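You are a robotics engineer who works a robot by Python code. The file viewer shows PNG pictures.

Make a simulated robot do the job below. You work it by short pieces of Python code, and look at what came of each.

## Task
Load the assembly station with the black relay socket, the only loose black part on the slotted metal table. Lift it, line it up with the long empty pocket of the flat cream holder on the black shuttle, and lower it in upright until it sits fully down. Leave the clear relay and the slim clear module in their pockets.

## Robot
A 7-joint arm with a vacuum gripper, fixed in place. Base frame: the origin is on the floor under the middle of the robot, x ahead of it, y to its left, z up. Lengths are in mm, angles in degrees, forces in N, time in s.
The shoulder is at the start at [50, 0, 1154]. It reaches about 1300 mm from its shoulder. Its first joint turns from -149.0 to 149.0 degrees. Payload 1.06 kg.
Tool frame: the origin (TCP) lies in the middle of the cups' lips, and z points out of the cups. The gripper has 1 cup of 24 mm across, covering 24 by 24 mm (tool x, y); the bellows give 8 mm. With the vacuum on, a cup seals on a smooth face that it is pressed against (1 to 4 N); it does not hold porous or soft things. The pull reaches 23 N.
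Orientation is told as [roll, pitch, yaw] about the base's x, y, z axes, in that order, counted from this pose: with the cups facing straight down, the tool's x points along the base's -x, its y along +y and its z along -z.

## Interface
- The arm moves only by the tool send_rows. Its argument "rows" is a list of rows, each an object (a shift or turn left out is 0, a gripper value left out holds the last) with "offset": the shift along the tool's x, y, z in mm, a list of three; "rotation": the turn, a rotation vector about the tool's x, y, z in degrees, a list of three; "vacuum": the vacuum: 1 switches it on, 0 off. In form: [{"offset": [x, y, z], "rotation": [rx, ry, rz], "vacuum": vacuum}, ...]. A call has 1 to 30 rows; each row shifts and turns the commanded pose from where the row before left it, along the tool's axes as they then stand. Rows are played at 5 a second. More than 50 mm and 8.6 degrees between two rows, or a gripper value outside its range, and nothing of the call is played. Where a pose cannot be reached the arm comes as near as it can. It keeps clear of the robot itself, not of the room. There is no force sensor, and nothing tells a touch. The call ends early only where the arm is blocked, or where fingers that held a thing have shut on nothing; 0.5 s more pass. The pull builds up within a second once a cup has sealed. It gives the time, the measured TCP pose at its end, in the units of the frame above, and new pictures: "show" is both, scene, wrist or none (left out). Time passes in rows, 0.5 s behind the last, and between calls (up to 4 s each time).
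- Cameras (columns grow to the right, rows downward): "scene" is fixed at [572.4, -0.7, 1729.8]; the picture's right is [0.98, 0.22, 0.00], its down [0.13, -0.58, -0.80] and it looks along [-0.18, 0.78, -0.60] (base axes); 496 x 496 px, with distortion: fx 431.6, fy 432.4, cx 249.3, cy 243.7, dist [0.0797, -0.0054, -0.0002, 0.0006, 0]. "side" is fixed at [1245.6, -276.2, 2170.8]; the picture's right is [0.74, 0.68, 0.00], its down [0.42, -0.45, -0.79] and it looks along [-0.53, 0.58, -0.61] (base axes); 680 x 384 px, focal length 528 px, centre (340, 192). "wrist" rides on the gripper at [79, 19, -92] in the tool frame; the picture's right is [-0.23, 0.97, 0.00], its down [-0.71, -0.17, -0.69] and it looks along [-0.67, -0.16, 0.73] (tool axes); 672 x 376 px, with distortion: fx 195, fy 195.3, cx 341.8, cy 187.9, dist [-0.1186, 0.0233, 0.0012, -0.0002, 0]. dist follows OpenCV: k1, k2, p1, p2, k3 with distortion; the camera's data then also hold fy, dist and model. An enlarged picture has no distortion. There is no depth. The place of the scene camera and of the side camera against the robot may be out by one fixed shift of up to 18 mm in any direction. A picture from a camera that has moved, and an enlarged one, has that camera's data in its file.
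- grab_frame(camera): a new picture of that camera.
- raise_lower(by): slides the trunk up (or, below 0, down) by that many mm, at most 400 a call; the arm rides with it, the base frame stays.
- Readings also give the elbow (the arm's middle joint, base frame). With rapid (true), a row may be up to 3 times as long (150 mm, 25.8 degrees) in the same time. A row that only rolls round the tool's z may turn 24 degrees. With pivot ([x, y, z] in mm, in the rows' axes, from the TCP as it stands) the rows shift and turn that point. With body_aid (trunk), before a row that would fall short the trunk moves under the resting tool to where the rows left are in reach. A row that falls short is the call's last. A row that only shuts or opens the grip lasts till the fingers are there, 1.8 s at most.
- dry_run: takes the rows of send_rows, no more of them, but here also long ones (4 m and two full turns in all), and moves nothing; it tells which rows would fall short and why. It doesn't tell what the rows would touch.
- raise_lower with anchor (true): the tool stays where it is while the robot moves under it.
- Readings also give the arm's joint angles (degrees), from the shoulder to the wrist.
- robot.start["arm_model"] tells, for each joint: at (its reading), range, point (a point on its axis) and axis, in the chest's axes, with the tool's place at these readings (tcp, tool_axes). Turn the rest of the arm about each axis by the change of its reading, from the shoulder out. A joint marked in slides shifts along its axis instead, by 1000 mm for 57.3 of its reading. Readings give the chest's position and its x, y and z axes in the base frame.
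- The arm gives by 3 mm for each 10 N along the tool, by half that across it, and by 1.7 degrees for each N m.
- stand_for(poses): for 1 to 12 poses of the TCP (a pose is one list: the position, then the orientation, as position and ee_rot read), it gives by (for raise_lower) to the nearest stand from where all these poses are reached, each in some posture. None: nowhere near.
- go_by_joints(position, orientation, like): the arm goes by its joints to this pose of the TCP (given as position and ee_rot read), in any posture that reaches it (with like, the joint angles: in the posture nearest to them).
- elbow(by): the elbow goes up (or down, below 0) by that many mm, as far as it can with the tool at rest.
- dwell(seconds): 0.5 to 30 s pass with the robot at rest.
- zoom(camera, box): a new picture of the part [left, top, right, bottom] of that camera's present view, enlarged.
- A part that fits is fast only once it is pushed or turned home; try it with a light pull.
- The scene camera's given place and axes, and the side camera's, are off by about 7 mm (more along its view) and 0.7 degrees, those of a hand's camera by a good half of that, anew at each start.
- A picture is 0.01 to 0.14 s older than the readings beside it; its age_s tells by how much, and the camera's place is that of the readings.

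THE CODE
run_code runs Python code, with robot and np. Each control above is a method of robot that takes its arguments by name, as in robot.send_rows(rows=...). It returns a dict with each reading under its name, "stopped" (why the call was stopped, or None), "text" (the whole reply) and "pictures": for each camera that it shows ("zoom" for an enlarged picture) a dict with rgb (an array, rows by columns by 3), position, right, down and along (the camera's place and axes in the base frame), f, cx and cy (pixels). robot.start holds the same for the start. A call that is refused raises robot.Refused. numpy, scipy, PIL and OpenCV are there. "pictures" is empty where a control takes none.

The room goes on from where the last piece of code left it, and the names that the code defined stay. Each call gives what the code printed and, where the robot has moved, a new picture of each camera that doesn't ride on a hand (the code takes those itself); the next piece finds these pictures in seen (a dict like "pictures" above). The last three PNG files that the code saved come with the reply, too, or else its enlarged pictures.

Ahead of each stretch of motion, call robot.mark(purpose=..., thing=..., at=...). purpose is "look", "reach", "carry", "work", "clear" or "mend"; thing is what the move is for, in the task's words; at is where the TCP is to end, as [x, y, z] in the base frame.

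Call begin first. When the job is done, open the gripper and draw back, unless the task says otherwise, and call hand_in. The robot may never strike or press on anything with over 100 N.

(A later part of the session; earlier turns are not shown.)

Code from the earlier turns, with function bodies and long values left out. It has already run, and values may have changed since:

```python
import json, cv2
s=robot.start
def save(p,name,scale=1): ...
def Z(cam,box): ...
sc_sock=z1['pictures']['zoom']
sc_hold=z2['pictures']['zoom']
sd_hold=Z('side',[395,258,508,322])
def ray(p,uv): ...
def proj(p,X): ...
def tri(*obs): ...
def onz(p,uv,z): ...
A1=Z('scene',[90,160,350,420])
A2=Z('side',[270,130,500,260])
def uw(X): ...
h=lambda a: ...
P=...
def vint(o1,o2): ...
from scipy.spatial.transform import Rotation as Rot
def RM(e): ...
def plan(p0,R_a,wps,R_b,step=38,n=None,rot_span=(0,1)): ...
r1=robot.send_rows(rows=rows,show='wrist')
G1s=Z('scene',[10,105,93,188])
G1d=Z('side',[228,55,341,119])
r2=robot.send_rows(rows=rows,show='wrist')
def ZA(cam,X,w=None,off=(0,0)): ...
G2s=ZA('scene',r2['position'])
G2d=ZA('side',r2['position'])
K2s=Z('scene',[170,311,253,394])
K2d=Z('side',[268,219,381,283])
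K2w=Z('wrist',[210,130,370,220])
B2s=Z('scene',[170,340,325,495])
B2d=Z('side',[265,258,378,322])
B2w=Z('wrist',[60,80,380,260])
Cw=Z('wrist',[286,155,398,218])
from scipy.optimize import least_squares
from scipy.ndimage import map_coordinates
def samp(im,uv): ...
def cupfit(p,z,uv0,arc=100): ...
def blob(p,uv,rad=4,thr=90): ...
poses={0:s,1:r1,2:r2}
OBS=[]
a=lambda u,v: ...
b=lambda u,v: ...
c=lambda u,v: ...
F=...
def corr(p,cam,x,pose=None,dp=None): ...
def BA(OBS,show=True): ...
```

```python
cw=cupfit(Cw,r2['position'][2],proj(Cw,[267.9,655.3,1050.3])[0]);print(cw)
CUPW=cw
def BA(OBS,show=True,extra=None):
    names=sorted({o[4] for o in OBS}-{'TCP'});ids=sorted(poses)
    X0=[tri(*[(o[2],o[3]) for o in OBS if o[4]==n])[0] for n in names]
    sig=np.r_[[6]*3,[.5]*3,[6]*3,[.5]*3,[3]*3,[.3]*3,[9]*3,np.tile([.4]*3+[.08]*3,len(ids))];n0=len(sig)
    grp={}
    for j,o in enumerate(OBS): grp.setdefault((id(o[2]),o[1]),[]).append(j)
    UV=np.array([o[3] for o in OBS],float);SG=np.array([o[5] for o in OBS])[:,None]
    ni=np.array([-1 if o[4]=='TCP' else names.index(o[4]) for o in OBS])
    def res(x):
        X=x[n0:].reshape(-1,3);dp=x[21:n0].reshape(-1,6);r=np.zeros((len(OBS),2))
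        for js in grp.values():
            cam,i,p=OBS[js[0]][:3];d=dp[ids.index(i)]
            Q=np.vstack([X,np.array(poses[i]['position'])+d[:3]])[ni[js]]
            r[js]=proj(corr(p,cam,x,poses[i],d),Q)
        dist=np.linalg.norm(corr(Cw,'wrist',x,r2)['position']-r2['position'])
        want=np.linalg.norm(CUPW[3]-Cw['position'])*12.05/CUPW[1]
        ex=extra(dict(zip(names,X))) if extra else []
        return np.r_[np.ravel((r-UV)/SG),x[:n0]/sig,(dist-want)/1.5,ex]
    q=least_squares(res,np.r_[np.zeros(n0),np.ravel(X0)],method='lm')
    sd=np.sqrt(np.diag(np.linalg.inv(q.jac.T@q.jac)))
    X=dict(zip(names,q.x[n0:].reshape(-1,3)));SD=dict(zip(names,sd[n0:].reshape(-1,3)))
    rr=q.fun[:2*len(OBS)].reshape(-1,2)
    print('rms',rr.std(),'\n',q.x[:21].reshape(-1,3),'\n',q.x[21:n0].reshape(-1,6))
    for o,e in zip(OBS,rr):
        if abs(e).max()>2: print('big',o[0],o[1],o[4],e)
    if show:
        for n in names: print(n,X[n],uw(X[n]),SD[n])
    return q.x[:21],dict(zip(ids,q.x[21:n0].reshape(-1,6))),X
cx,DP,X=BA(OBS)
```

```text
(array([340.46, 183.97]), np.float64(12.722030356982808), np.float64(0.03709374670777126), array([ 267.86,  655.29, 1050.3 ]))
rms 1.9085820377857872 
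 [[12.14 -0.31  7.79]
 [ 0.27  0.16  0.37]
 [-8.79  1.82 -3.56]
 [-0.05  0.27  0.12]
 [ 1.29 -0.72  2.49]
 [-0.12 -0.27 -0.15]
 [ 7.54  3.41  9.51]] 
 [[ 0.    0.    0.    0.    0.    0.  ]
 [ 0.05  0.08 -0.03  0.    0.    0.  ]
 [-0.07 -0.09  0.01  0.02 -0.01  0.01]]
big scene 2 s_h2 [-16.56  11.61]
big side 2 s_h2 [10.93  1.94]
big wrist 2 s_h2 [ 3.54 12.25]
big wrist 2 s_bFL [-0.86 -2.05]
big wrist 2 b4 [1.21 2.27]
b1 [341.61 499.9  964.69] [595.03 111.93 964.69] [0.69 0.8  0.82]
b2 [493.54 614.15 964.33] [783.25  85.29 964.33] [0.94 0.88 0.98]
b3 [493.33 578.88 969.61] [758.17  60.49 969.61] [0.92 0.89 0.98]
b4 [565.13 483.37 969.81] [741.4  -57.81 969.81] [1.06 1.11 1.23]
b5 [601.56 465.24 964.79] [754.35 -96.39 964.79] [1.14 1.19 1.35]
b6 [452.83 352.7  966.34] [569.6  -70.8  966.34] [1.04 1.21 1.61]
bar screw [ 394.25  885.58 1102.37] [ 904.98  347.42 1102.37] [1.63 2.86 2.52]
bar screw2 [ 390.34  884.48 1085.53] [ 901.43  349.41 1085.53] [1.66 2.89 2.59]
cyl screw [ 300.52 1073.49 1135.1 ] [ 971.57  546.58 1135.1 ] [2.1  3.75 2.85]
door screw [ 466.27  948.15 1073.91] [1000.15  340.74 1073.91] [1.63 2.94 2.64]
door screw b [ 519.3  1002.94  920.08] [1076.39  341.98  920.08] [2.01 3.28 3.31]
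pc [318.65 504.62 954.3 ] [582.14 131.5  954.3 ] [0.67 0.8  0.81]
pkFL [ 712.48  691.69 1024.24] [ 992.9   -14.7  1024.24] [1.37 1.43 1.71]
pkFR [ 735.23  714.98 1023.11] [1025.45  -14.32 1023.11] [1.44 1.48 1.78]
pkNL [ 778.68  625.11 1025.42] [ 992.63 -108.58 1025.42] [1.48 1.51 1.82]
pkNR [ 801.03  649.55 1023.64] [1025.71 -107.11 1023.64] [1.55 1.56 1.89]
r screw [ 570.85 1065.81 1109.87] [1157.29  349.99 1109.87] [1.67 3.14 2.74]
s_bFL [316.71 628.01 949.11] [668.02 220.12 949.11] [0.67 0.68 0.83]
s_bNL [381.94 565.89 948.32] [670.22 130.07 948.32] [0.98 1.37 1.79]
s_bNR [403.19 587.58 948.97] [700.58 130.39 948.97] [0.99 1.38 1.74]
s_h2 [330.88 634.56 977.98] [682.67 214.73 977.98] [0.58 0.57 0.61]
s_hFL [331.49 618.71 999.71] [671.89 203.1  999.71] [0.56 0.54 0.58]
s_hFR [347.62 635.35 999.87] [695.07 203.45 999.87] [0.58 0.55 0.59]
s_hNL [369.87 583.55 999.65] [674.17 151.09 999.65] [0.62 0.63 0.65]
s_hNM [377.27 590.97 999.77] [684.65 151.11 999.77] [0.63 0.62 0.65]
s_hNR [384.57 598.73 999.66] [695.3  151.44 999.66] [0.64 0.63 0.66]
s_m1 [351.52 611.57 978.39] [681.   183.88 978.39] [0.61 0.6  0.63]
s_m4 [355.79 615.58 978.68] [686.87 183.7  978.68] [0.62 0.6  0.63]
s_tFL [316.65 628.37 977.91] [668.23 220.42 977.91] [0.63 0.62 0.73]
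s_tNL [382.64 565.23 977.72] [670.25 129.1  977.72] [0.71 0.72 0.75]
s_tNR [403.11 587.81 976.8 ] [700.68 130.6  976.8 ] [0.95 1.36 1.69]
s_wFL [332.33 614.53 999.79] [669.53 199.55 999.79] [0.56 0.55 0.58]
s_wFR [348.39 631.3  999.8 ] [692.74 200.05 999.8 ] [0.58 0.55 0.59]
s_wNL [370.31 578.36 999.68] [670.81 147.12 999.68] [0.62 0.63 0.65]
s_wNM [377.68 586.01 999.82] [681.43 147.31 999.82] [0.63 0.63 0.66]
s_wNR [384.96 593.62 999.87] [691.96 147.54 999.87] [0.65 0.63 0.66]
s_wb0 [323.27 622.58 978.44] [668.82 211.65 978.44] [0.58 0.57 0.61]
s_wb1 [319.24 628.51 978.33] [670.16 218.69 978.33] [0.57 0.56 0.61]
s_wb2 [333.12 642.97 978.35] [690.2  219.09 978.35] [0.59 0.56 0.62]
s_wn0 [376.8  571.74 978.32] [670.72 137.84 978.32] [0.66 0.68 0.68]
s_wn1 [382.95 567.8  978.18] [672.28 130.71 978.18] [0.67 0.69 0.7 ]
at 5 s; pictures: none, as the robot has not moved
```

```python
OBS=[o for o in OBS if o[4]!='s_h2']
def extra(X):
    z=lambda n:X[n][2]
    r=[]
    for grp_ in (['s_hFL','s_hFR','s_hNL','s_hNM','s_hNR','s_wFL','s_wFR','s_wNL','s_wNM','s_wNR'],['s_m1','s_m4','s_wb0','s_wb1','s_wb2','s_wn0','s_wn1'],['s_bFL','s_bNL','s_bNR'],['pkFL','pkFR','pkNL','pkNR']):
        zz=np.array([z(n) for n in grp_]);r+=list((zz-zz.mean())/.1)
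    return r
cx,DP,X=BA(OBS,extra=extra)
Kw=corr(K2w,'wrist',cx,r2,DP[2]);Ks=corr(K2s,'scene',cx);Kd=corr(K2d,'side',cx)
zt=X['s_m1'][2]-.1
for n,uv in {'FL':(738,262),'FR':(826,433),'NL':(119,403),'twrF base':(579,299),'twrF base2':(645,286),'twrN base':(290,368),'twrN base R':(414,520),'twrFR base':(665,428),'notch a':(524,324),'notch b':(488,334),'notch c':(373,356),'nR1':(592,470),'nR2':(622,463),'nR3':(462,499),'nR4':(488,492)}.items(): print(n,uw(onz(Kw,h(uv),zt)))
for n,uv in {'FL':(111,230),'NL':(582,880),'NR':(869,728),'R1':(543,299),'R2':(580,342),'slotFL0':(285,282),'slotFL1':(312,322),'slotNL':(392,453),'slotNR':(503,398)}.items(): print('scene',n,uw(onz(Ks,a(*uv),zt)))
print('first place of middle',onz(corr(sc_sock,'scene',cx),(110+449/4,110+455/4),zt))
```

```text
rms 0.4139957363920261 
 [[ 8.34 -2.91  6.09]
 [ 0.69 -0.16  0.06]
 [-6.4   2.41 -2.38]
 [ 0.07  0.22  0.09]
 [ 0.77 -0.61  2.14]
 [-0.    0.05 -0.21]
 [ 4.36 -1.1   8.36]] 
 [[ 0.    0.    0.    0.    0.    0.  ]
 [ 0.08  0.04  0.    0.    0.    0.  ]
 [-0.08 -0.04 -0.02 -0.    0.    0.02]]
b1 [341.82 499.37 964.97] [594.81 111.4  964.97] [0.66 0.66 0.7 ]
b2 [493.62 614.14 964.21] [783.3   85.22 964.21] [0.82 0.8  0.86]
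b3 [493.37 578.75 969.47] [758.1   60.38 969.47] [0.81 0.8  0.83]
b4 [565.06 482.97 969.54] [741.07 -58.05 969.54] [0.93 0.96 0.92]
b5 [601.5  464.79 964.46] [753.98 -96.66 964.46] [0.99 1.04 0.99]
b6 [451.83 352.74 964.52] [568.92 -70.07 964.52] [0.98 1.06 1.4 ]
bar screw [ 395.69  883.54 1105.12] [ 904.55  344.96 1105.12] [1.57 2.81 2.42]
bar screw2 [ 391.92  882.31 1088.44] [ 901.01  346.76 1088.44] [1.6  2.83 2.49]
cyl screw [ 303.59 1069.1  1139.91] [ 970.64  541.3  1139.91] [2.03 3.64 2.67]
door screw [ 468.28  945.19 1077.78] [ 999.48  337.23 1077.78] [1.54 2.88 2.51]
door screw b [522.55 998.21 926.51] [1075.34  336.35  926.51] [1.85 3.21 3.13]
pc [318.91 504.07 954.64] [581.93 130.93 954.64] [0.64 0.65 0.72]
pkFL [ 713.28  690.47 1025.8 ] [ 992.6   -16.13 1025.8 ] [1.22 1.3  1.41]
pkFR [ 736.24  712.94 1025.78] [1024.72  -16.48 1025.78] [1.27 1.32 1.41]
pkNL [ 779.31  624.43 1025.81] [ 992.6  -109.52 1025.81] [1.31 1.39 1.41]
pkNR [ 801.86  647.67 1025.78] [1024.97 -109.03 1025.78] [1.37 1.4  1.41]
r screw [ 573.29 1061.35 1115.12] [1155.86  345.11 1115.12] [1.58 3.06 2.56]
s_bFL [316.95 627.95 949.05] [668.15 219.91 949.05] [0.62 0.61 0.79]
s_bNL [382.43 565.34 949.06] [670.18 129.34 949.06] [0.71 0.76 0.79]
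s_bNR [403.47 587.55 949.06] [700.76 130.16 949.06] [0.73 0.78 0.79]
s_hFL [331.55 618.64 999.68] [671.89 203.01 999.68] [0.52 0.51 0.54]
s_hFR [347.68 635.37 999.71] [695.12 203.43 999.71] [0.54 0.52 0.55]
s_hNL [369.9  583.4  999.67] [674.08 150.97 999.67] [0.58 0.56 0.55]
s_hNM [377.29 590.86 999.7 ] [684.59 151.01 999.7 ] [0.58 0.57 0.55]
s_hNR [384.57 598.63 999.66] [695.23 151.36 999.66] [0.59 0.57 0.55]
s_m1 [351.63 611.48 978.32] [681.02 183.75 978.32] [0.56 0.54 0.58]
s_m4 [355.92 615.58 978.38] [686.96 183.61 978.38] [0.57 0.54 0.58]
s_tFL [316.85 628.35 977.74] [668.36 220.27 977.74] [0.6  0.57 0.73]
s_tNL [382.73 565.   977.74] [670.15 128.88 977.74] [0.66 0.63 0.67]
s_tNR [403.44 587.3  977.35] [700.56 130.01 977.35] [0.89 1.31 1.62]
s_wFL [332.4  614.46 999.71] [669.53 199.45 999.71] [0.53 0.51 0.54]
s_wFR [348.44 631.29 999.69] [692.77 200.01 999.69] [0.54 0.52 0.55]
s_wNL [370.35 578.2  999.68] [670.73 146.98 999.68] [0.58 0.57 0.55]
s_wNM [377.71 585.89 999.72] [681.37 147.21 999.72] [0.59 0.57 0.55]
s_wNR [384.98 593.54 999.72] [691.92 147.47 999.72] [0.59 0.57 0.55]
s_wb0 [323.46 622.54 978.31] [668.92 211.48 978.31] [0.53 0.51 0.58]
s_wb1 [319.4  628.46 978.29] [670.24 218.54 978.29] [0.53 0.51 0.58]
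s_wb2 [333.24 642.96 978.3 ] [690.28 219.   978.3 ] [0.54 0.52 0.58]
s_wn0 [376.89 571.53 978.32] [670.63 137.63 978.32] [0.6  0.58 0.58]
s_wn1 [383.03 567.57 978.29] [672.18 130.49 978.29] [0.61 0.59 0.58]
FL [668.32 220.47 978.22]
FR [698.01 220.98 978.22]
NL [670.09 129.28 978.22]
twrF base [668.86 198.3  978.22]
twrF base2 [668.98 207.45 978.22]
twrN base [670.17 155.49 978.22]
twrN base R [699.71 156.29 978.22]
twrFR base [691.87 199.63 978.22]
notch a [670.86 189.46 978.22]
notch b [671.24 184.07 978.22]
notch c [670.96 167.39 978.22]
nR1 [696.74 186.17 978.22]
nR2 [696.51 190.91 978.22]
nR3 [697.53 165.3  978.22]
nR4 [697.15 169.65 978.22]
scene FL [667.95 219.78 978.22]
scene NL [669.82 128.39 978.22]
scene NR [700.28 129.47 978.22]
scene R1 [699.14 190.2  978.22]
scene R2 [699.61 183.66 978.22]
scene slotFL0 [679.18 205.12 978.22]
scene slotFL1 [679.1  199.35 978.22]
scene slotNL [678.15 181.16 978.22]
scene slotNR [690.16 181.5  978.22]
first place of middle [298.75 628.03 978.22]
at 5 s; pictures: none, as the robot has not moved
```

```python
def xy(u,w,z): return np.array([(u-w)/2**.5,(u+w)/2**.5,z])
grip=xy(684.1,177,978.2);print(grip)
rows,pts=plan(r2['position'],RM(r2['ee_rot']),[xy(674,206,1034),xy(684.1,177,1008)],RM([0,0,46.2]),n=7)
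print(pts);dr=robot.dry_run(rows=rows)['text'];print(dr)
assert 'every row' in dr
robot.mark(purpose='reach',thing='black relay socket',at=grip.tolist())
r3=robot.send_rows(rows=rows,show='wrist');print(r3['text']);poses[3]=r3
W3=r3['pictures']['wrist']
K3w=Z('wrist',[235,90,455,213]);K3s=Z('scene',[170,305,253,388]);K3d=Z('side',[268,215,381,279])
save(K3w,'a.png',2);save(K3s,'b.png',2);save(K3d,'c.png',2)
```

```text
[358.57 608.89 978.2 ]
[[ 270.38  651.35 1049.9 ]
 [ 283.74  644.94 1048.56]
 [ 305.32  634.58 1044.79]
 [ 328.96  623.2  1035.25]
 [ 346.    614.98 1021.41]
 [ 355.46  610.4  1011.43]
 [ 358.57  608.89 1008.  ]]
every row is in reach
clock: 7.3
position: [360.9, 608.1, 1010.6]
ee_rot: [-0.2, 0.0, 46.2]
joint angles: [-63.0, 94.1, 5.8, 5.8, -0.2, -94.2, 16.8]
elbow: [314.5, 519.3, 1193.6]
joints allow a turn about the tool's z of: [150.0, -180.0]
trunk travel left (down, up): [-649.0, 61.0]
chest position: [-0.4, 0.0, 1155.2]
chest axes: [[1.0, 0.0, 0.0], [0.0, 1.0, -0.0002], [0.0, 0.0002, 1.0]]
at 7 s; pictures: scene, side, a.png, b.png, c.png
```

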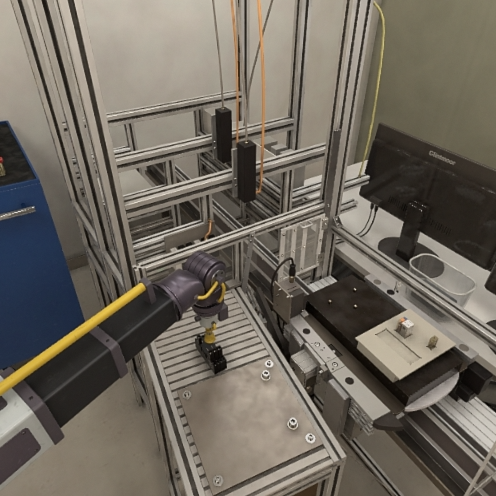

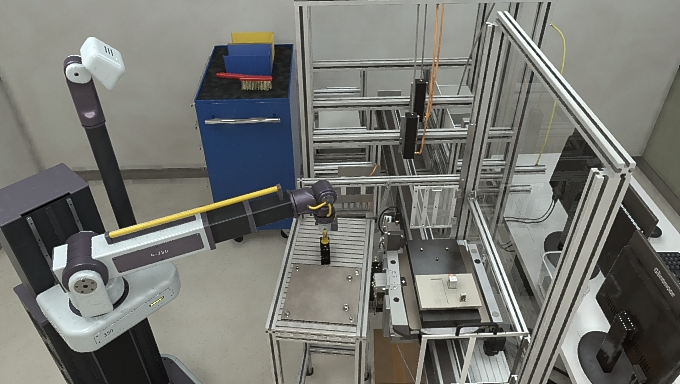

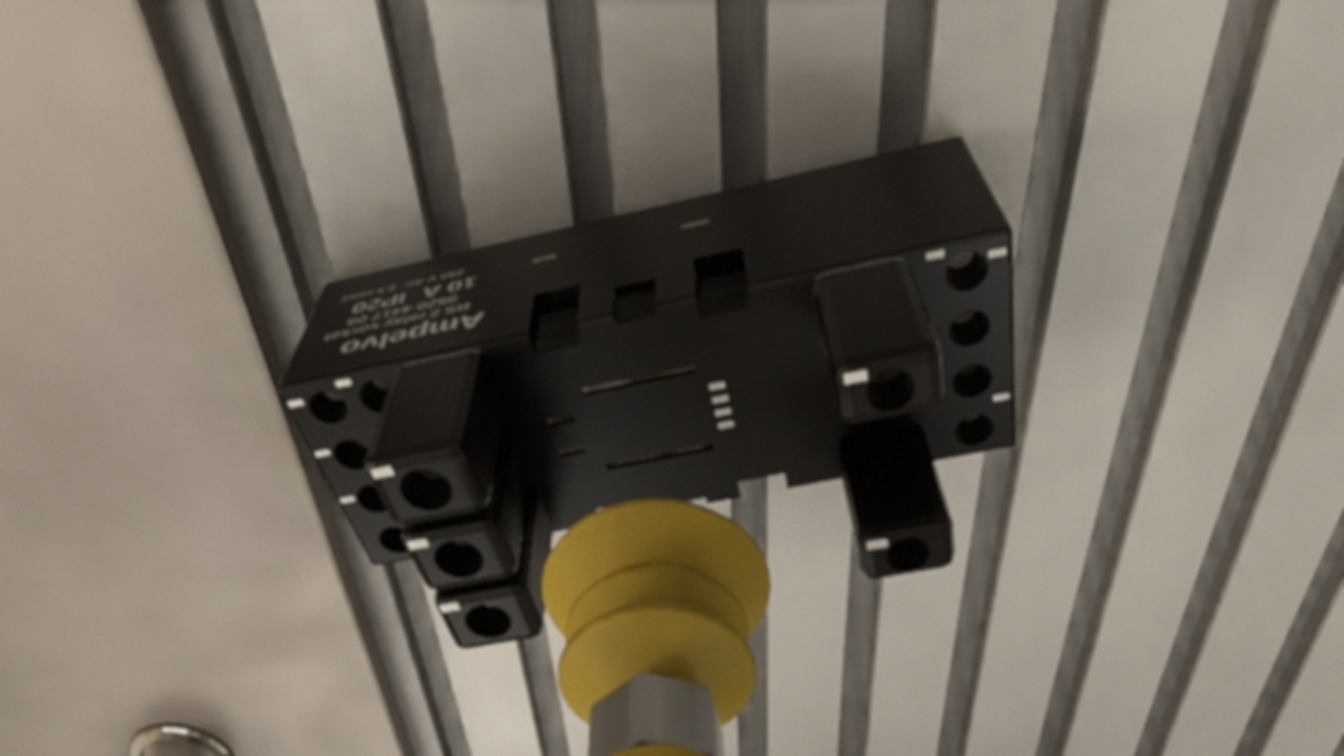

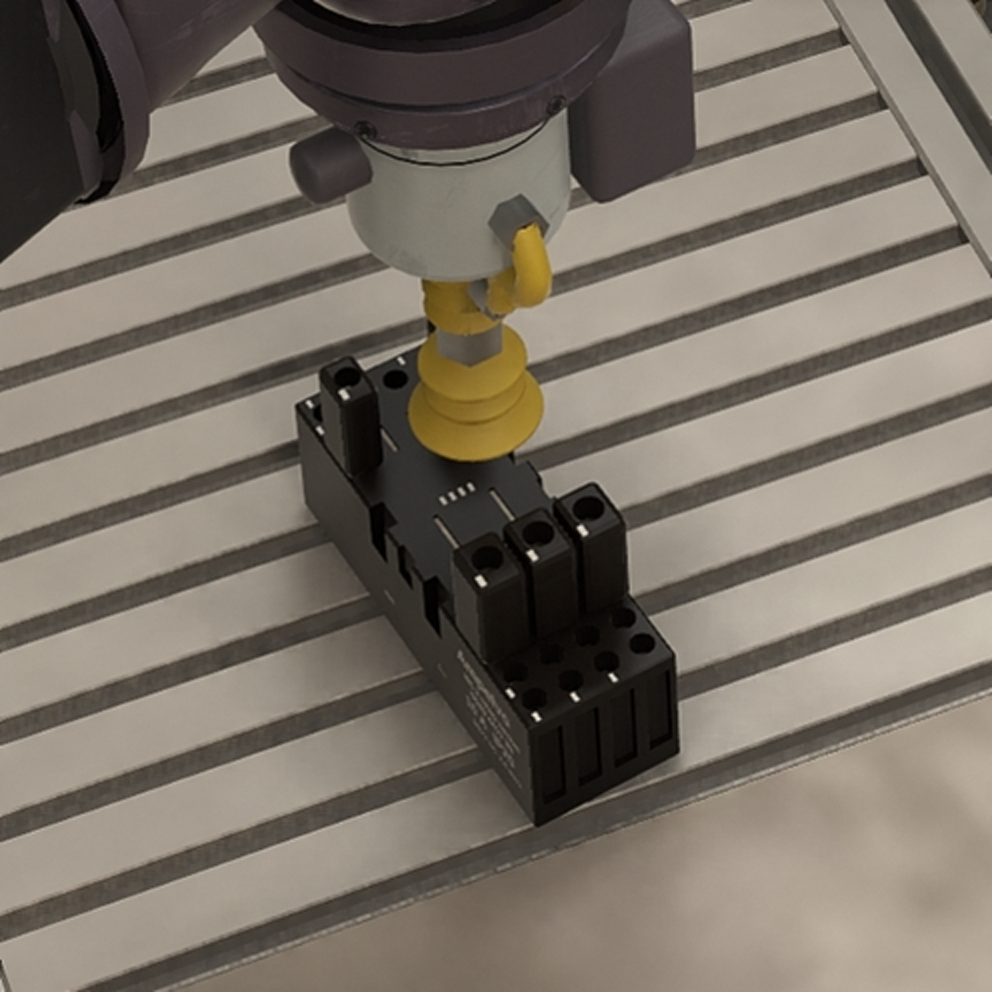

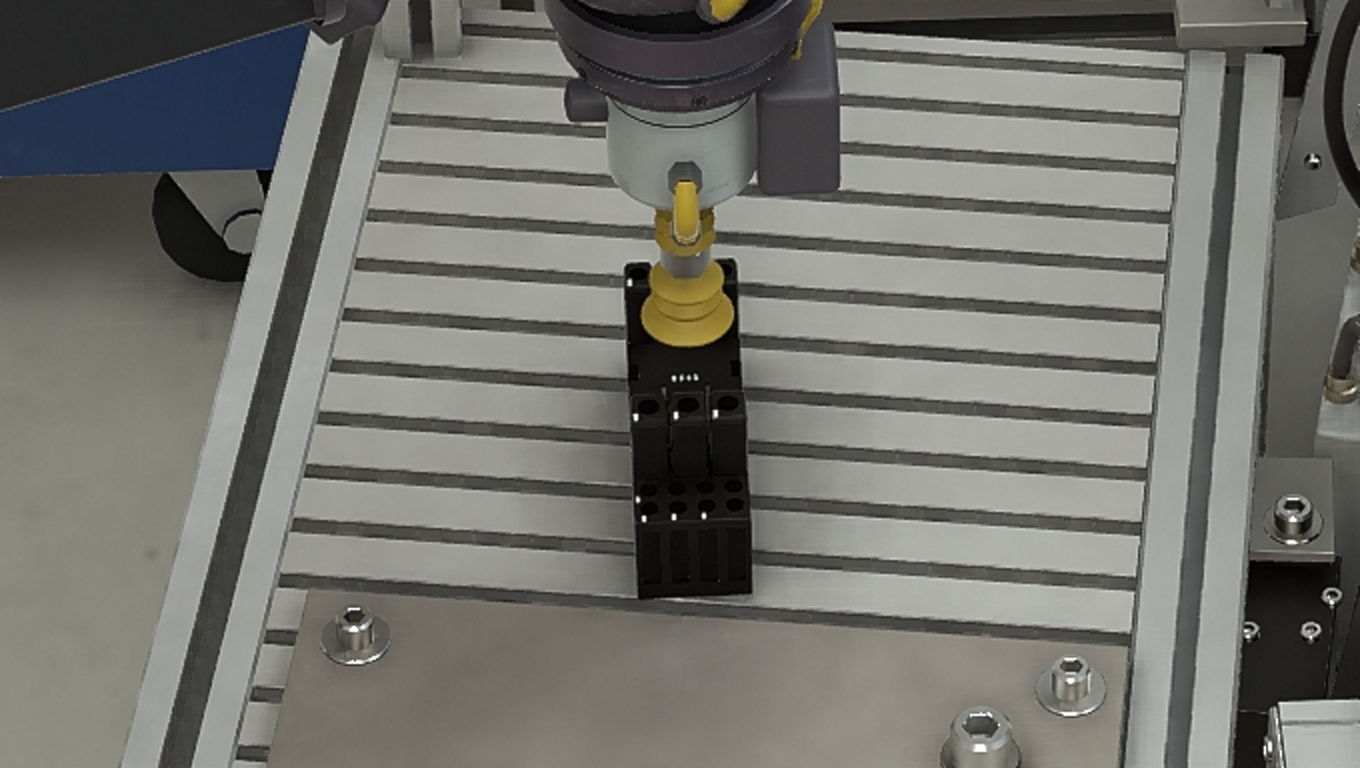

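```python
for cam,i,p,uv in [('scene',3,K3s,(476,413)),('side',3,K3d,(688,315))]:
    c_=cupfit(p,poses[i]['position'][2],h(uv));print(cam,c_[0]*2,c_[1:3]);OBS.append((cam,i,p,c_[0],'TCP',.7))
F3={'hFL':(890,388),'hFR':(909,553),'hNL':(426,489),'hNM':(458,558),'hNR':(487,620),'wFL':(855,376),'wFR':(877,544),'wNL':(382,471),'wNM':(418,544),'wNR':(450,607),'m1':(717,386),'m4':(726,425),'wb0':(935,255),'wb1':(997,252),'wb2':(1001,397),'wn0':(343,383),'wn1':(296,403),'bFL':(961,138),'bNL':(327,283),'tFL':(1010,228),'tNL':(279,386)}
for k,uv in F3.items():
    q=h(uv)
    if k[0]=='w': q=blob(K3w,q,8,70);print(k,q*2-uv)
    OBS.append(('wrist',3,K3w,q,'s_'+k,1 if k[0] in 'bt' else .5))
OBS+=[('wrist',3,K3w,h((1015,444)),'s_tFR',1),('wrist',2,K2w,h((826,433)),'s_tFR',1),('wrist',3,K3w,h((373,564)),'s_tNR',1),('wrist',2,K2w,h((206,278)),'s_bNL',1)]
cx,DP,X=BA(OBS,extra=extra);print(uw(r3['position']))
```

```text
scene [475.92 408.43] (np.float64(12.04278859370793), np.float64(0.027728678841554152))
side [687.48 314.74] (np.float64(12.376224631760378), np.float64(0.04322049082474855))
wFL [0.44 1.23]
wFR [0.29 0.36]
wNL [0.35 1.46]
wNM [-0.2   0.37]
wNR [-8.79  4.39]
wb0 [ 0.76 -0.19]
wb1 [0.86 0.9 ]
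wb2 [-0.   0.2]
wn0 [0.25 0.12]
wn1 [-0.36  0.52]
rms 0.6160465317620252 
 [[ 9.16 -2.7   6.83]
 [ 0.68 -0.13  0.1 ]
 [-7.24  2.37 -3.42]
 [ 0.1   0.23  0.09]
 [-0.21 -0.2   3.19]
 [ 0.24  0.07 -0.03]
 [ 4.31 -0.74  7.68]] 
 [[ 0.    0.    0.    0.    0.    0.  ]
 [ 0.07  0.05  0.06  0.    0.    0.  ]
 [ 0.01 -0.27  0.45 -0.   -0.05  0.03]
 [-0.08  0.23 -0.53 -0.01  0.03 -0.02]]
big scene 2 s_wNR [2.68 1.33]
big wrist 2 s_wNR [-3.15  0.5 ]
big wrist 2 s_m4 [ 2.01 -0.52]
big wrist 3 s_wNR [ 3.6  -2.46]
b1 [342.11 499.31 965.59] [594.97 111.16 965.59] [0.47 0.47 0.55]
b2 [493.8  613.61 965.22] [783.06  84.72 965.22] [0.59 0.6  0.68]
b3 [493.57 578.28 970.48] [757.91  59.9  970.48] [0.57 0.59 0.65]
b4 [565.3  482.43 970.89] [740.85 -58.6  970.89] [0.65 0.7  0.69]
b5 [601.71 464.2  965.96] [753.71 -97.24 965.96] [0.7  0.76 0.74]
b6 [452.17 352.66 965.44] [569.1  -70.36 965.44] [0.78 0.85 1.3 ]
bar screw [ 395.8   882.88 1105.74] [ 904.17  344.42 1105.74] [1.51 2.77 2.39]
bar screw2 [ 392.02  881.68 1089.06] [ 900.64  346.24 1089.06] [1.54 2.8  2.46]
cyl screw [ 303.63 1068.45 1140.37] [ 970.21  540.81 1140.37] [1.99 3.62 2.65]
door screw [ 468.26  944.51 1078.41] [ 998.98  336.77 1078.41] [1.44 2.83 2.47]
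door screw b [522.33 997.72 927.15] [1074.84  336.15  927.15] [1.71 3.17 3.08]
pc [319.22 504.05 955.25] [582.14 130.7  955.25] [0.46 0.47 0.57]
pkFL [ 713.09  689.89 1026.7 ] [ 992.06  -16.4  1026.7 ] [0.92 1.1  1.27]
pkFR [ 736.    712.33 1026.69] [1024.13  -16.74 1026.69] [0.97 1.1  1.27]
pkNL [ 779.04  623.95 1026.72] [ 992.07 -109.67 1026.72] [0.98 1.16 1.27]
pkNR [ 801.54  647.15 1026.69] [1024.38 -109.17 1026.69] [1.03 1.17 1.28]
r screw [ 573.09 1060.57 1115.68] [1155.17  344.7  1115.68] [1.42 2.99 2.5 ]
s_bFL [317.26 627.66 950.17] [668.15 219.49 950.17] [0.41 0.43 0.5 ]
s_bNL [382.76 564.7  950.18] [669.96 128.65 950.18] [0.45 0.43 0.49]
s_bNR [403.79 587.03 950.17] [700.61 129.57 950.17] [0.53 0.58 0.51]
s_hFL [ 331.69  618.35 1000.25] [ 671.78  202.69 1000.25] [0.33 0.33 0.37]
s_hFR [ 347.74  635.1  1000.28] [ 694.97  203.2  1000.28] [0.35 0.35 0.37]
s_hNL [ 370.06  583.23 1000.26] [ 674.08  150.73 1000.26] [0.37 0.36 0.37]
s_hNM [ 377.42  590.71 1000.28] [ 684.57  150.82 1000.28] [0.37 0.37 0.37]
s_hNR [ 384.75  598.36 1000.25] [ 695.16  151.05 1000.25] [0.38 0.37 0.37]
s_m1 [351.8  611.25 979.01] [680.98 183.46 979.01] [0.36 0.36 0.39]
s_m4 [356.01 615.45 979.07] [686.92 183.46 979.07] [0.37 0.36 0.39]
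s_tFL [317.02 627.86 978.27] [668.13 219.79 978.27] [0.38 0.42 0.58]
s_tFR [337.89 649.46 978.58] [698.16 220.32 978.58] [0.52 0.48 0.7 ]
s_tNL [382.76 564.79 978.24] [670.02 128.72 978.24] [0.44 0.41 0.48]
s_tNR [403.84 586.66 978.57] [700.39 129.28 978.57] [0.47 0.46 0.53]
s_wFL [ 332.57  614.31 1000.3 ] [ 669.55  199.23 1000.3 ] [0.33 0.33 0.37]
s_wFR [ 348.62  631.03 1000.29] [ 692.72  199.7  1000.29] [0.35 0.34 0.37]
s_wNL [ 370.53  578.11 1000.28] [ 670.79  146.78 1000.28] [0.37 0.36 0.37]
s_wNM [ 377.92  585.76 1000.32] [ 681.42  146.97 1000.32] [0.37 0.37 0.37]
s_wNR [ 385.67  592.98 1000.46] [ 692.01  146.59 1000.46] [0.38 0.37 0.37]
s_wb0 [323.71 622.32 979.01] [668.94 211.16 979.01] [0.34 0.35 0.39]
s_wb1 [319.67 628.19 978.99] [670.24 218.16 978.99] [0.34 0.35 0.39]
s_wb2 [333.53 642.54 978.99] [690.18 218.51 978.99] [0.36 0.36 0.39]
s_wn0 [377.09 571.38 979.  ] [670.66 137.38 979.  ] [0.39 0.38 0.39]
s_wn1 [383.26 567.39 978.98] [672.21 130.2  978.98] [0.39 0.39 0.39]
[ 685.19  174.8  1010.6 ]
at 7 s; pictures: none, as the robot has not moved
```

```python
OBS=[o if not(o[4]=='s_wNR' and o[1]==3) else (o[0],o[1],o[2],h((450,607)),o[4],o[5]) for o in OBS]
tg=xy(684.1,176.8,976.3)
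rows,pts=plan(r3['position'],RM(r3['ee_rot']),[xy(684.3,176.5,992),tg],RM([0,0,46.2]),n=6)
rows[-2]['vacuum']=1
rows+=[{'vacuum':1}]*2
robot.mark(purpose='reach',thing='black relay socket',at=tg.tolist())
r4=robot.send_rows(rows=rows,show='wrist');print(r4['text'])
K4w=Z('wrist',[215,105,475,251]);K4s=Z('scene',[170,305,253,388]);K4d=Z('side',[268,215,381,279])
save(K4w,'a.png',2);save(K4s,'b.png',2);print(uw(r4['position']))
```

```text
clock: 9.0
position: [357.8, 609.2, 976.4]
ee_rot: [-0.2, 0.0, 46.2]
joint angles: [-63.3, 91.2, 5.8, 5.8, -0.2, -91.3, 17.1]
elbow: [311.3, 518.0, 1165.6]
joints allow a turn about the tool's z of: [150.0, -190.0]
trunk travel left (down, up): [-649.0, 61.0]
chest position: [-0.5, -0.2, 1155.2]
chest axes: [[1.0, 0.0, 0.0001], [0.0, 1.0, 0.0], [-0.0001, 0.0, 1.0]]
[683.77 177.77 976.4 ]
at 9 s; pictures: scene, side, a.png, b.png
```

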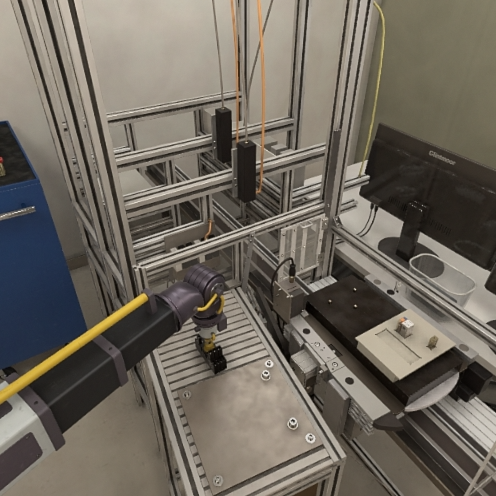

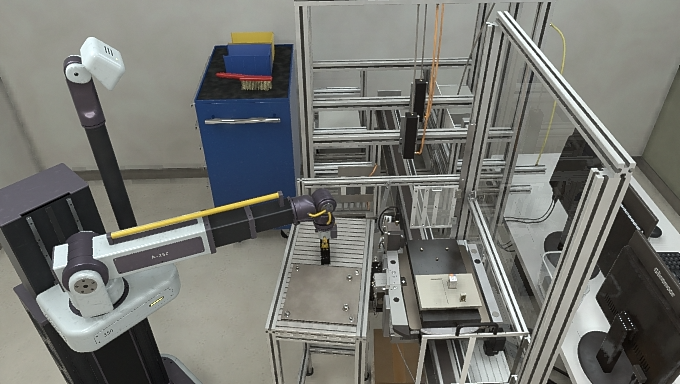

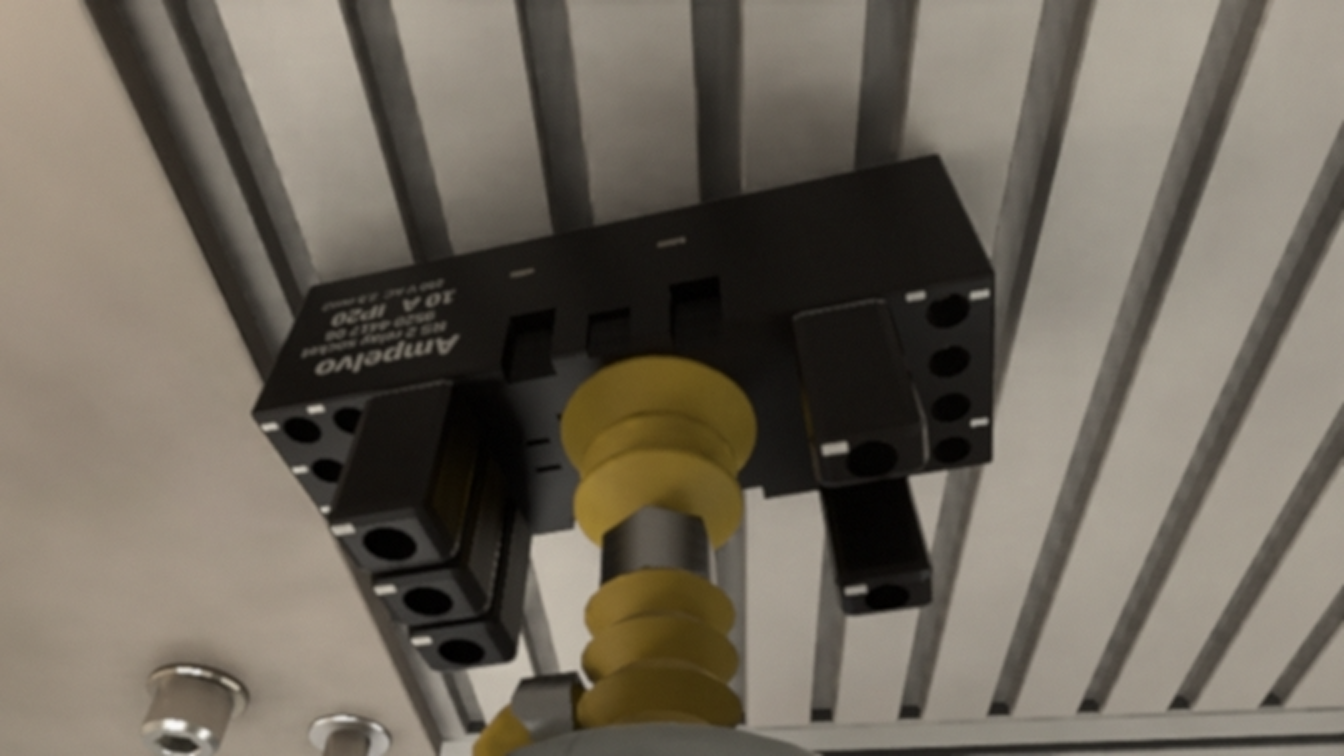

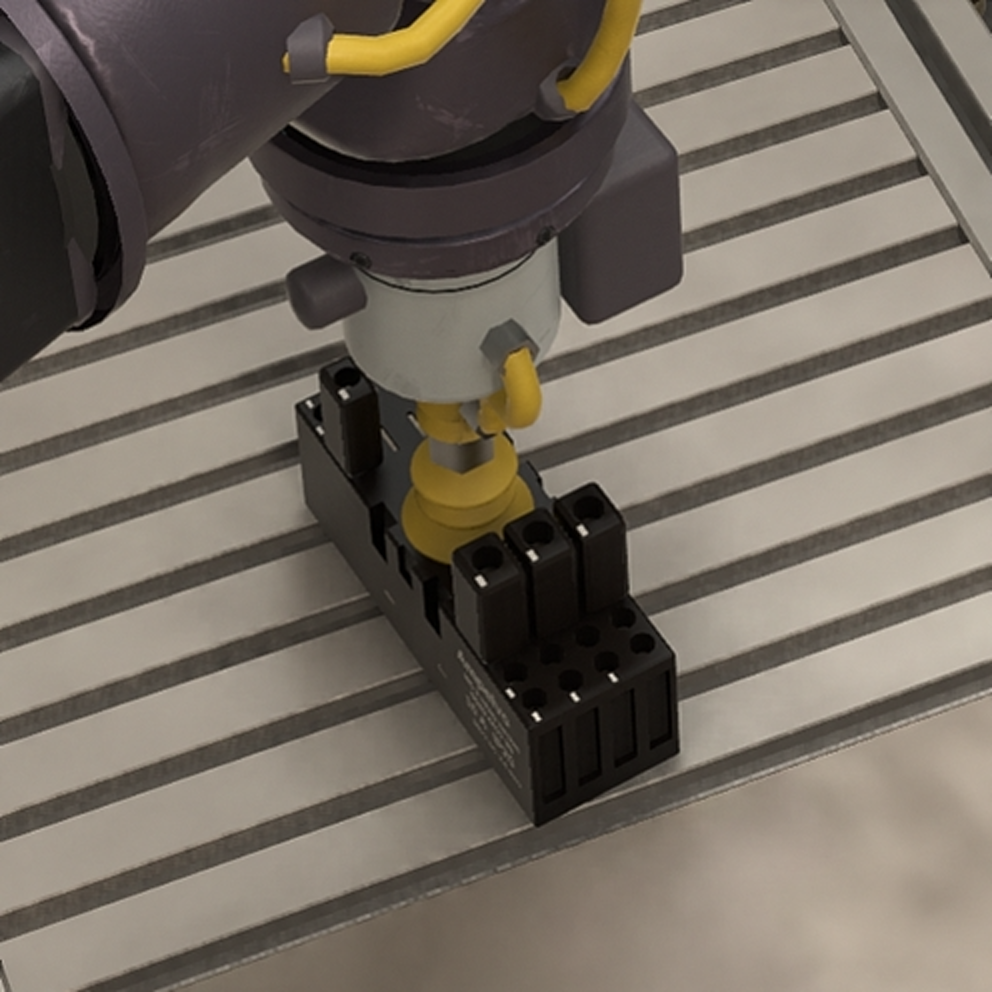

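```python
poses[4]=r4
F4={'hFL':(872,459),'hFR':(887,596),'hNL':(390,544),'hNM':(428,601),'hNR':(461,651),'wFL':(835,449),'wFR':(856,590),'wNL':(344,529),'wNM':(385,590),'wNR':(421,641),'wb0':(916,296),'wb1':(980,294),'wb2':(980,422),'wn0':(316,409),'wn1':(270,427),'bFL':(937,154),'bNL':(312,287),'tFL':(994,272),'tNL':(252,412),'tFR':(992,461)}
for k,uv in F4.items(): OBS.append(('wrist',4,K4w,h(uv),'s_'+k,1 if k[0] in 'bt' else .5))
rows,pts=plan(r4['position'],RM(r4['ee_rot']),[xy(684.5,177,1000),xy(694,169,1040)],RM([0,0,46.2]),n=6)
dr=robot.dry_run(rows=rows)['text'];assert 'every row' in dr
robot.mark(purpose='carry',thing='black relay socket',at=xy(1008,-60,1050).tolist())
r5=robot.send_rows(rows=rows,show='wrist');print(r5['text'])
K5w=Z('wrist',[215,105,475,251]);K5s=ZA('scene',r5['position'],off=(-4,14));K5d=ZA('side',r5['position'],off=(0,8))
save(K5w,'a.png',2);save(K5s,'b.png',2)
H5s=Z('scene',[360,302,443,385]);H5d=Z('side',[395,258,508,322]);save(H5s,'c.png',2)
```

```text
clock: 10.7
position: [369.8, 609.5, 1039.3]
ee_rot: [0.2, -0.2, 46.2]
joint angles: [-62.3, 96.5, 6.1, 6.1, 0.1, -96.1, 16.1]
elbow: [324.8, 520.0, 1220.6]
joints allow a turn about the tool's z of: [150.0, -180.0]
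trunk travel left (down, up): [-649.0, 61.0]
chest position: [-0.4, 0.0, 1155.2]
chest axes: [[1.0, 0.0, 0.0], [0.0, 1.0, -0.0002], [0.0, 0.0002, 1.0]]
at 11 s; pictures: scene, side, a.png, b.png, c.png
```

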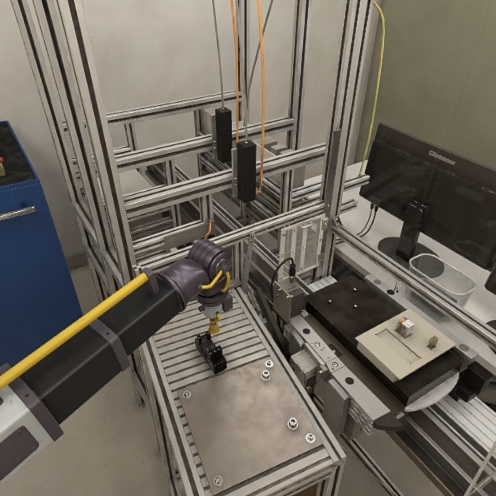

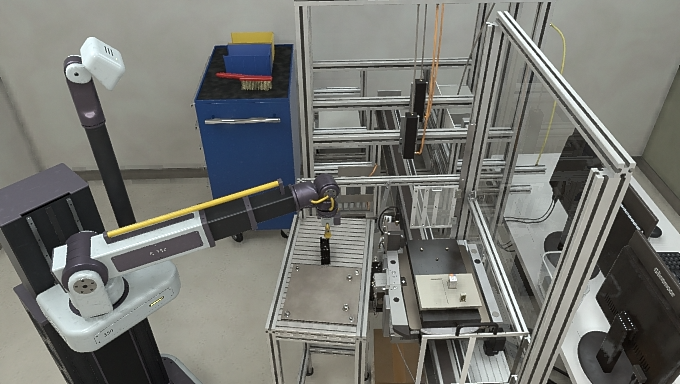

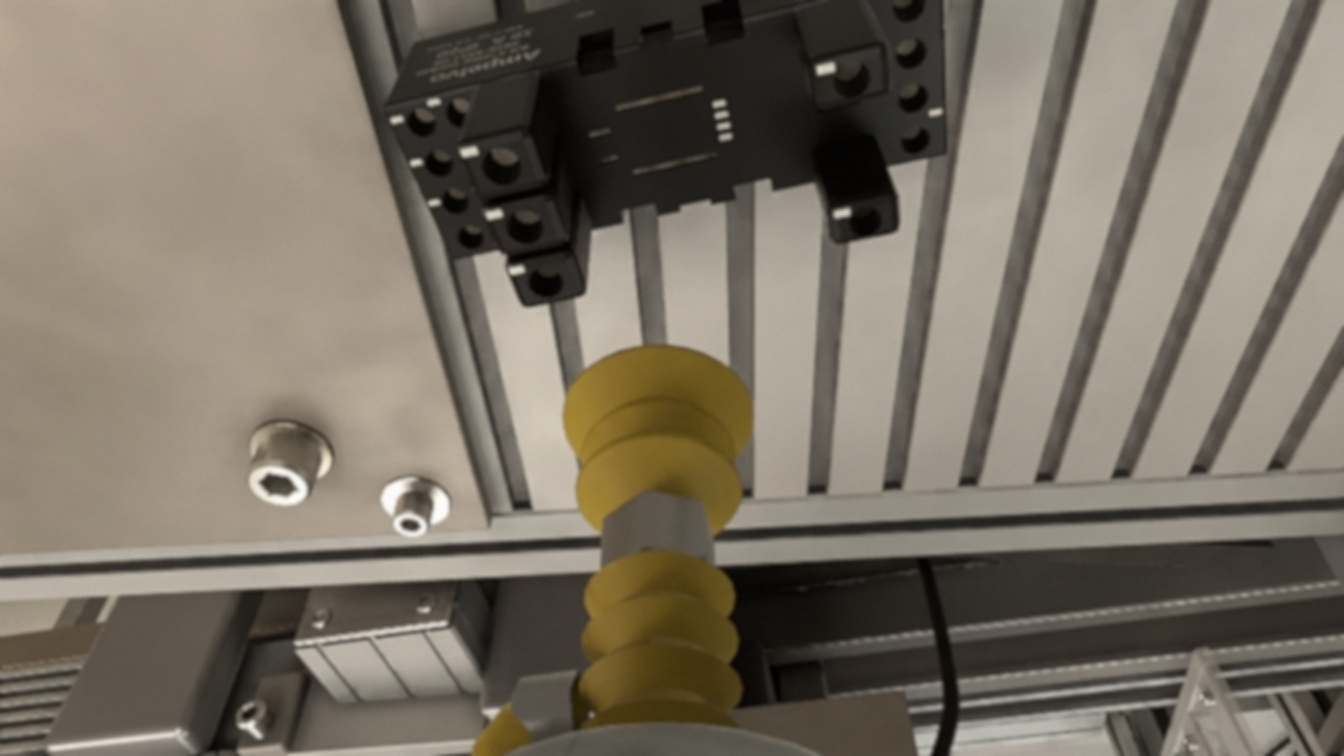

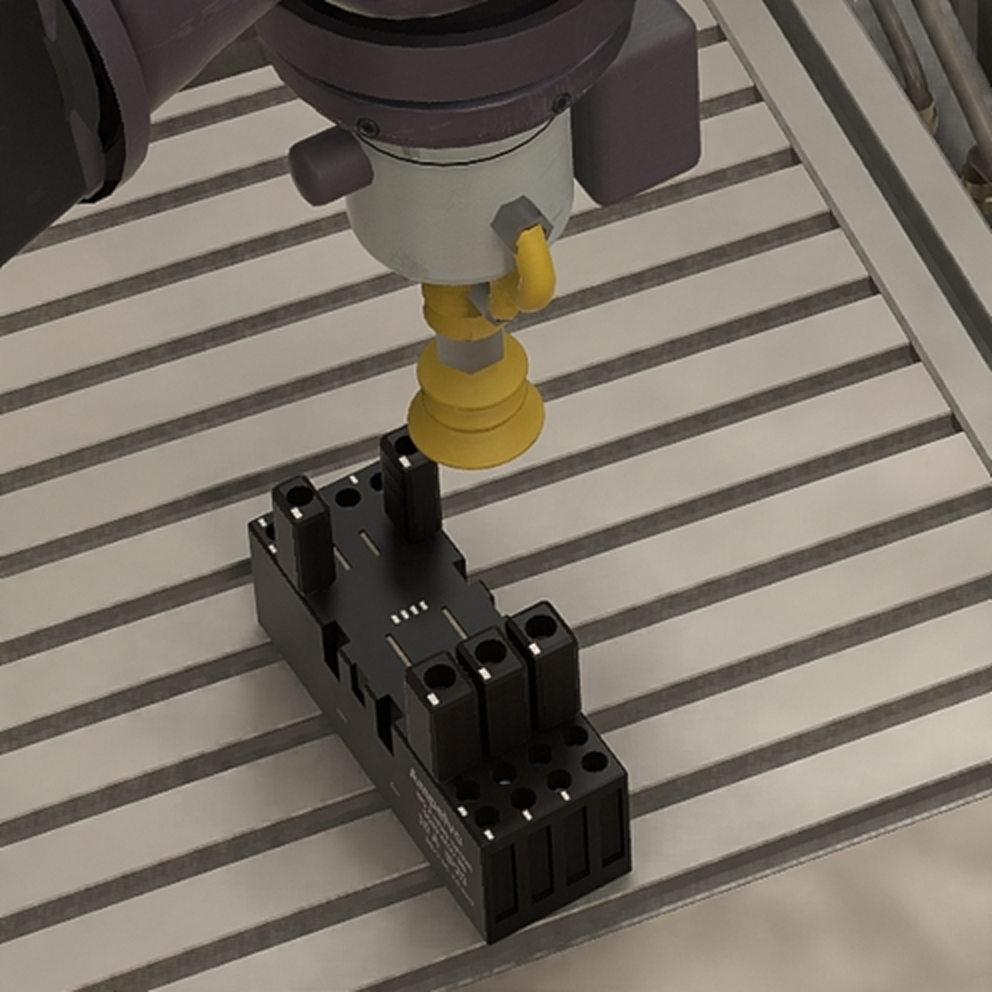

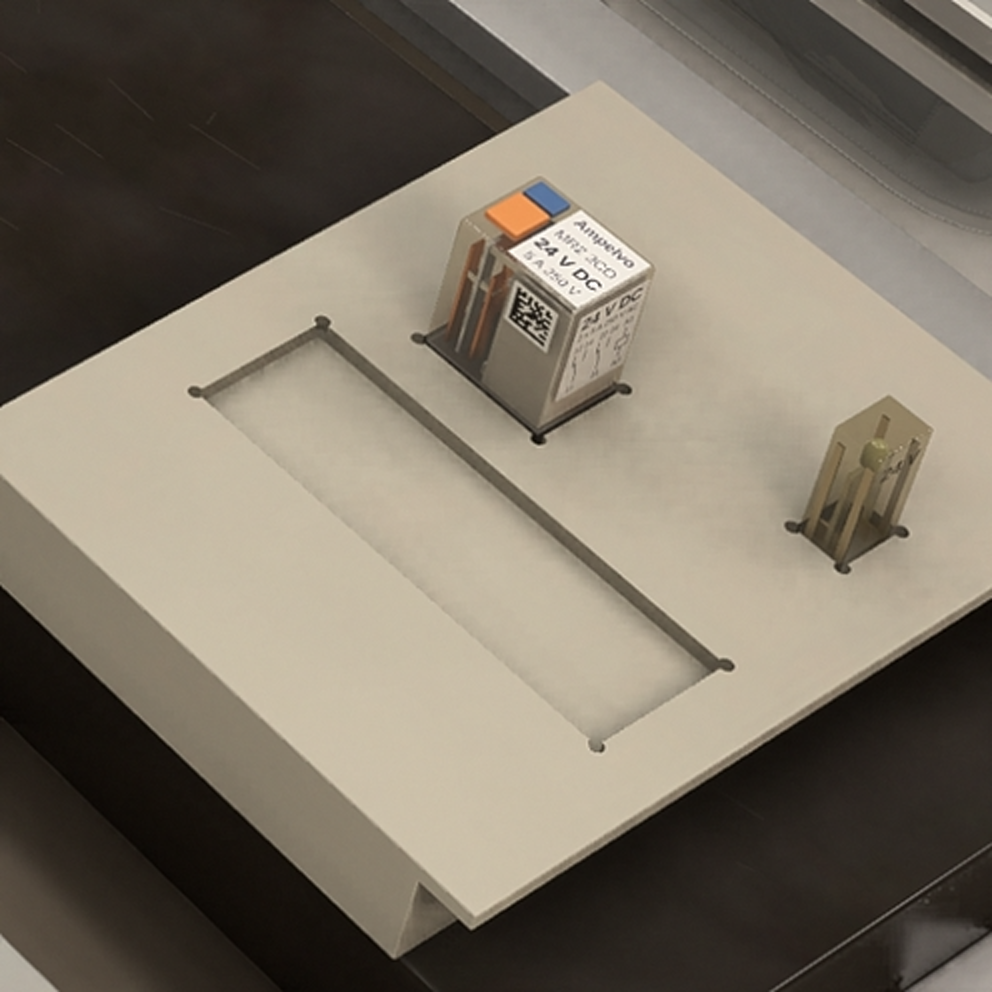

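```python
poses[5]=r5
F5={'hFL':(850,77),'hFR':(864,220),'hNL':(502,164),'hNM':(524,226),'hNR':(545,282),'wFL':(826,68),'wFR':(842,213),'wNL':(470,152),'wNM':(495,214),'wNR':(517,270),'m1':(719,104),'m4':(726,137),'wb2':(936,113),'wn0':(433,103),'wn1':(397,120),'tNL':(385,106),'tFR':(946,153)}
for k,uv in F5.items(): OBS.append(('wrist',5,K5w,h(uv),'s_'+k,1 if k[0] in 'bt' else .5))
OBS+=[('wrist',5,K5w,h((279,485)),'b3',.5),('wrist',5,K5w,h((411,524)),'b2',.5)]
for cam,i,p in [('scene',5,K5s),('side',5,K5d)]:
    c_=cupfit(p,poses[i]['position'][2],proj(corr(p,cam,cx),poses[i]['position'])[0]);print(cam,c_[0]*2,c_[1:3]);OBS.append((cam,i,p,c_[0],'TCP',.7))
cx,DP,X=BA(OBS,extra=extra,show=False)
for n in X:
    if n[:3] in('s_t','s_b','s_m','pkF','pkN'):print(n,uw(X[n]))
c5=corr(K5w,'wrist',cx,r5,DP[5]);c4=corr(K4w,'wrist',cx,r4,DP[4]);c3=corr(K3w,'wrist',cx,r3,DP[3])
f5=cupfit(c5,r5['position'][2]+DP[5][2],h((658,420)));print('free',f5[1],uw(f5[3]-r5['position']-DP[5][:3]))
for dz in (0,1,2,3,4):
    f4=cupfit(c4,r4['position'][2]+DP[4][2]+dz,h((658,430)));print(dz,f4[1],uw(f4[3]-r4['position']-DP[4][:3]))
def rect(p,z,u0,u1,w0,w1,sc=14):
    ww,uu=np.meshgrid(np.arange(w0,w1,1/sc)+.5/sc,np.arange(u0,u1,1/sc)+.5/sc)
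    Q=np.stack([(uu-ww)/2**.5,(uu+ww)/2**.5,np.full_like(uu,z)],-1)
    uv=proj(p,Q.reshape(-1,3)).reshape(*uu.shape,2).astype(np.float32)-.5
    return cv2.remap(np.ascontiguousarray(p['rgb']).astype(np.uint8),uv[...,0],uv[...,1],cv2.INTER_CUBIC)
T5=Z('wrist',[290,97,402,160]);t5=corr(T5,'wrist',cx,r5,DP[5])
zt=X['s_m1'][2]-.1
ims=[]
for p in (c3,t5):
    im=(255*(rect(p,zt,664,704,140,225)/255.)**.55).astype(np.uint8)
    cv2.circle(im,(int((177.8-140)*14),int((683.8-664)*14)),12*14,(255,0,0),1);ims.append(im)
save(np.vstack(ims),'a.png');save((255*(T5['rgb']/255.)**.55),'b.png',2)
```

```text
scene [475.98 417.24] (np.float64(12.013550874799241), np.float64(0.03926191910281443))
side [706.96 331.25] (np.float64(12.136301907627324), np.float64(0.09321291494303605))
rms 0.6116634001880473 
 [[ 9.39 -2.42  5.94]
 [ 0.87 -0.2   0.01]
 [-8.54  0.93 -3.21]
 [ 0.25  0.15 -0.01]
 [ 0.28 -0.37  2.54]
 [ 0.1   0.16 -0.04]
 [ 1.9  -3.34  6.13]] 
 [[ 0.    0.    0.    0.    0.    0.  ]
 [ 0.05 -0.    0.    0.    0.    0.  ]
 [ 0.15 -0.19  0.67  0.03 -0.11  0.06]
 [ 0.19  0.29 -0.45  0.02 -0.03 -0.03]
 [-0.38  0.08 -0.5   0.05  0.02 -0.02]
 [-0.02 -0.17  0.27 -0.11  0.11  0.  ]]
big wrist 2 s_m4 [ 2.2  -0.32]
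big scene 3 TCP [2.06 0.06]
big scene 5 TCP [-3.51  2.84]
big side 5 TCP [-3.28  0.4 ]
pkFL [ 991.4   -16.5  1027.21]
pkFR [1023.51  -16.84 1027.2 ]
pkNL [ 991.21 -109.78 1027.22]
pkNR [1023.56 -109.28 1027.19]
s_bFL [667.98 219.58 950.39]
s_bNL [669.77 128.62 950.41]
s_bNR [700.47 129.65 950.4 ]
s_m1 [680.85 183.42 979.22]
s_m4 [686.8  183.47 979.28]
s_tFL [667.99 219.84 978.42]
s_tFR [698.14 220.35 978.7 ]
s_tNL [669.74 128.68 978.48]
s_tNR [700.11 129.2  978.91]
free 12.359553164651743 [2.05 0.58 0.  ]
0 12.954823605550379 [ 2.89 -0.28 -0.  ]
1 12.8108630400169 [ 1.97 -0.08  1.  ]
2 12.667114493828963 [1.05 0.12 2.  ]
3 12.523110325040403 [0.12 0.32 3.  ]
4 12.37885664008195 [-0.8   0.52  4.  ]
at 11 s; pictures: a.png, b.png
```

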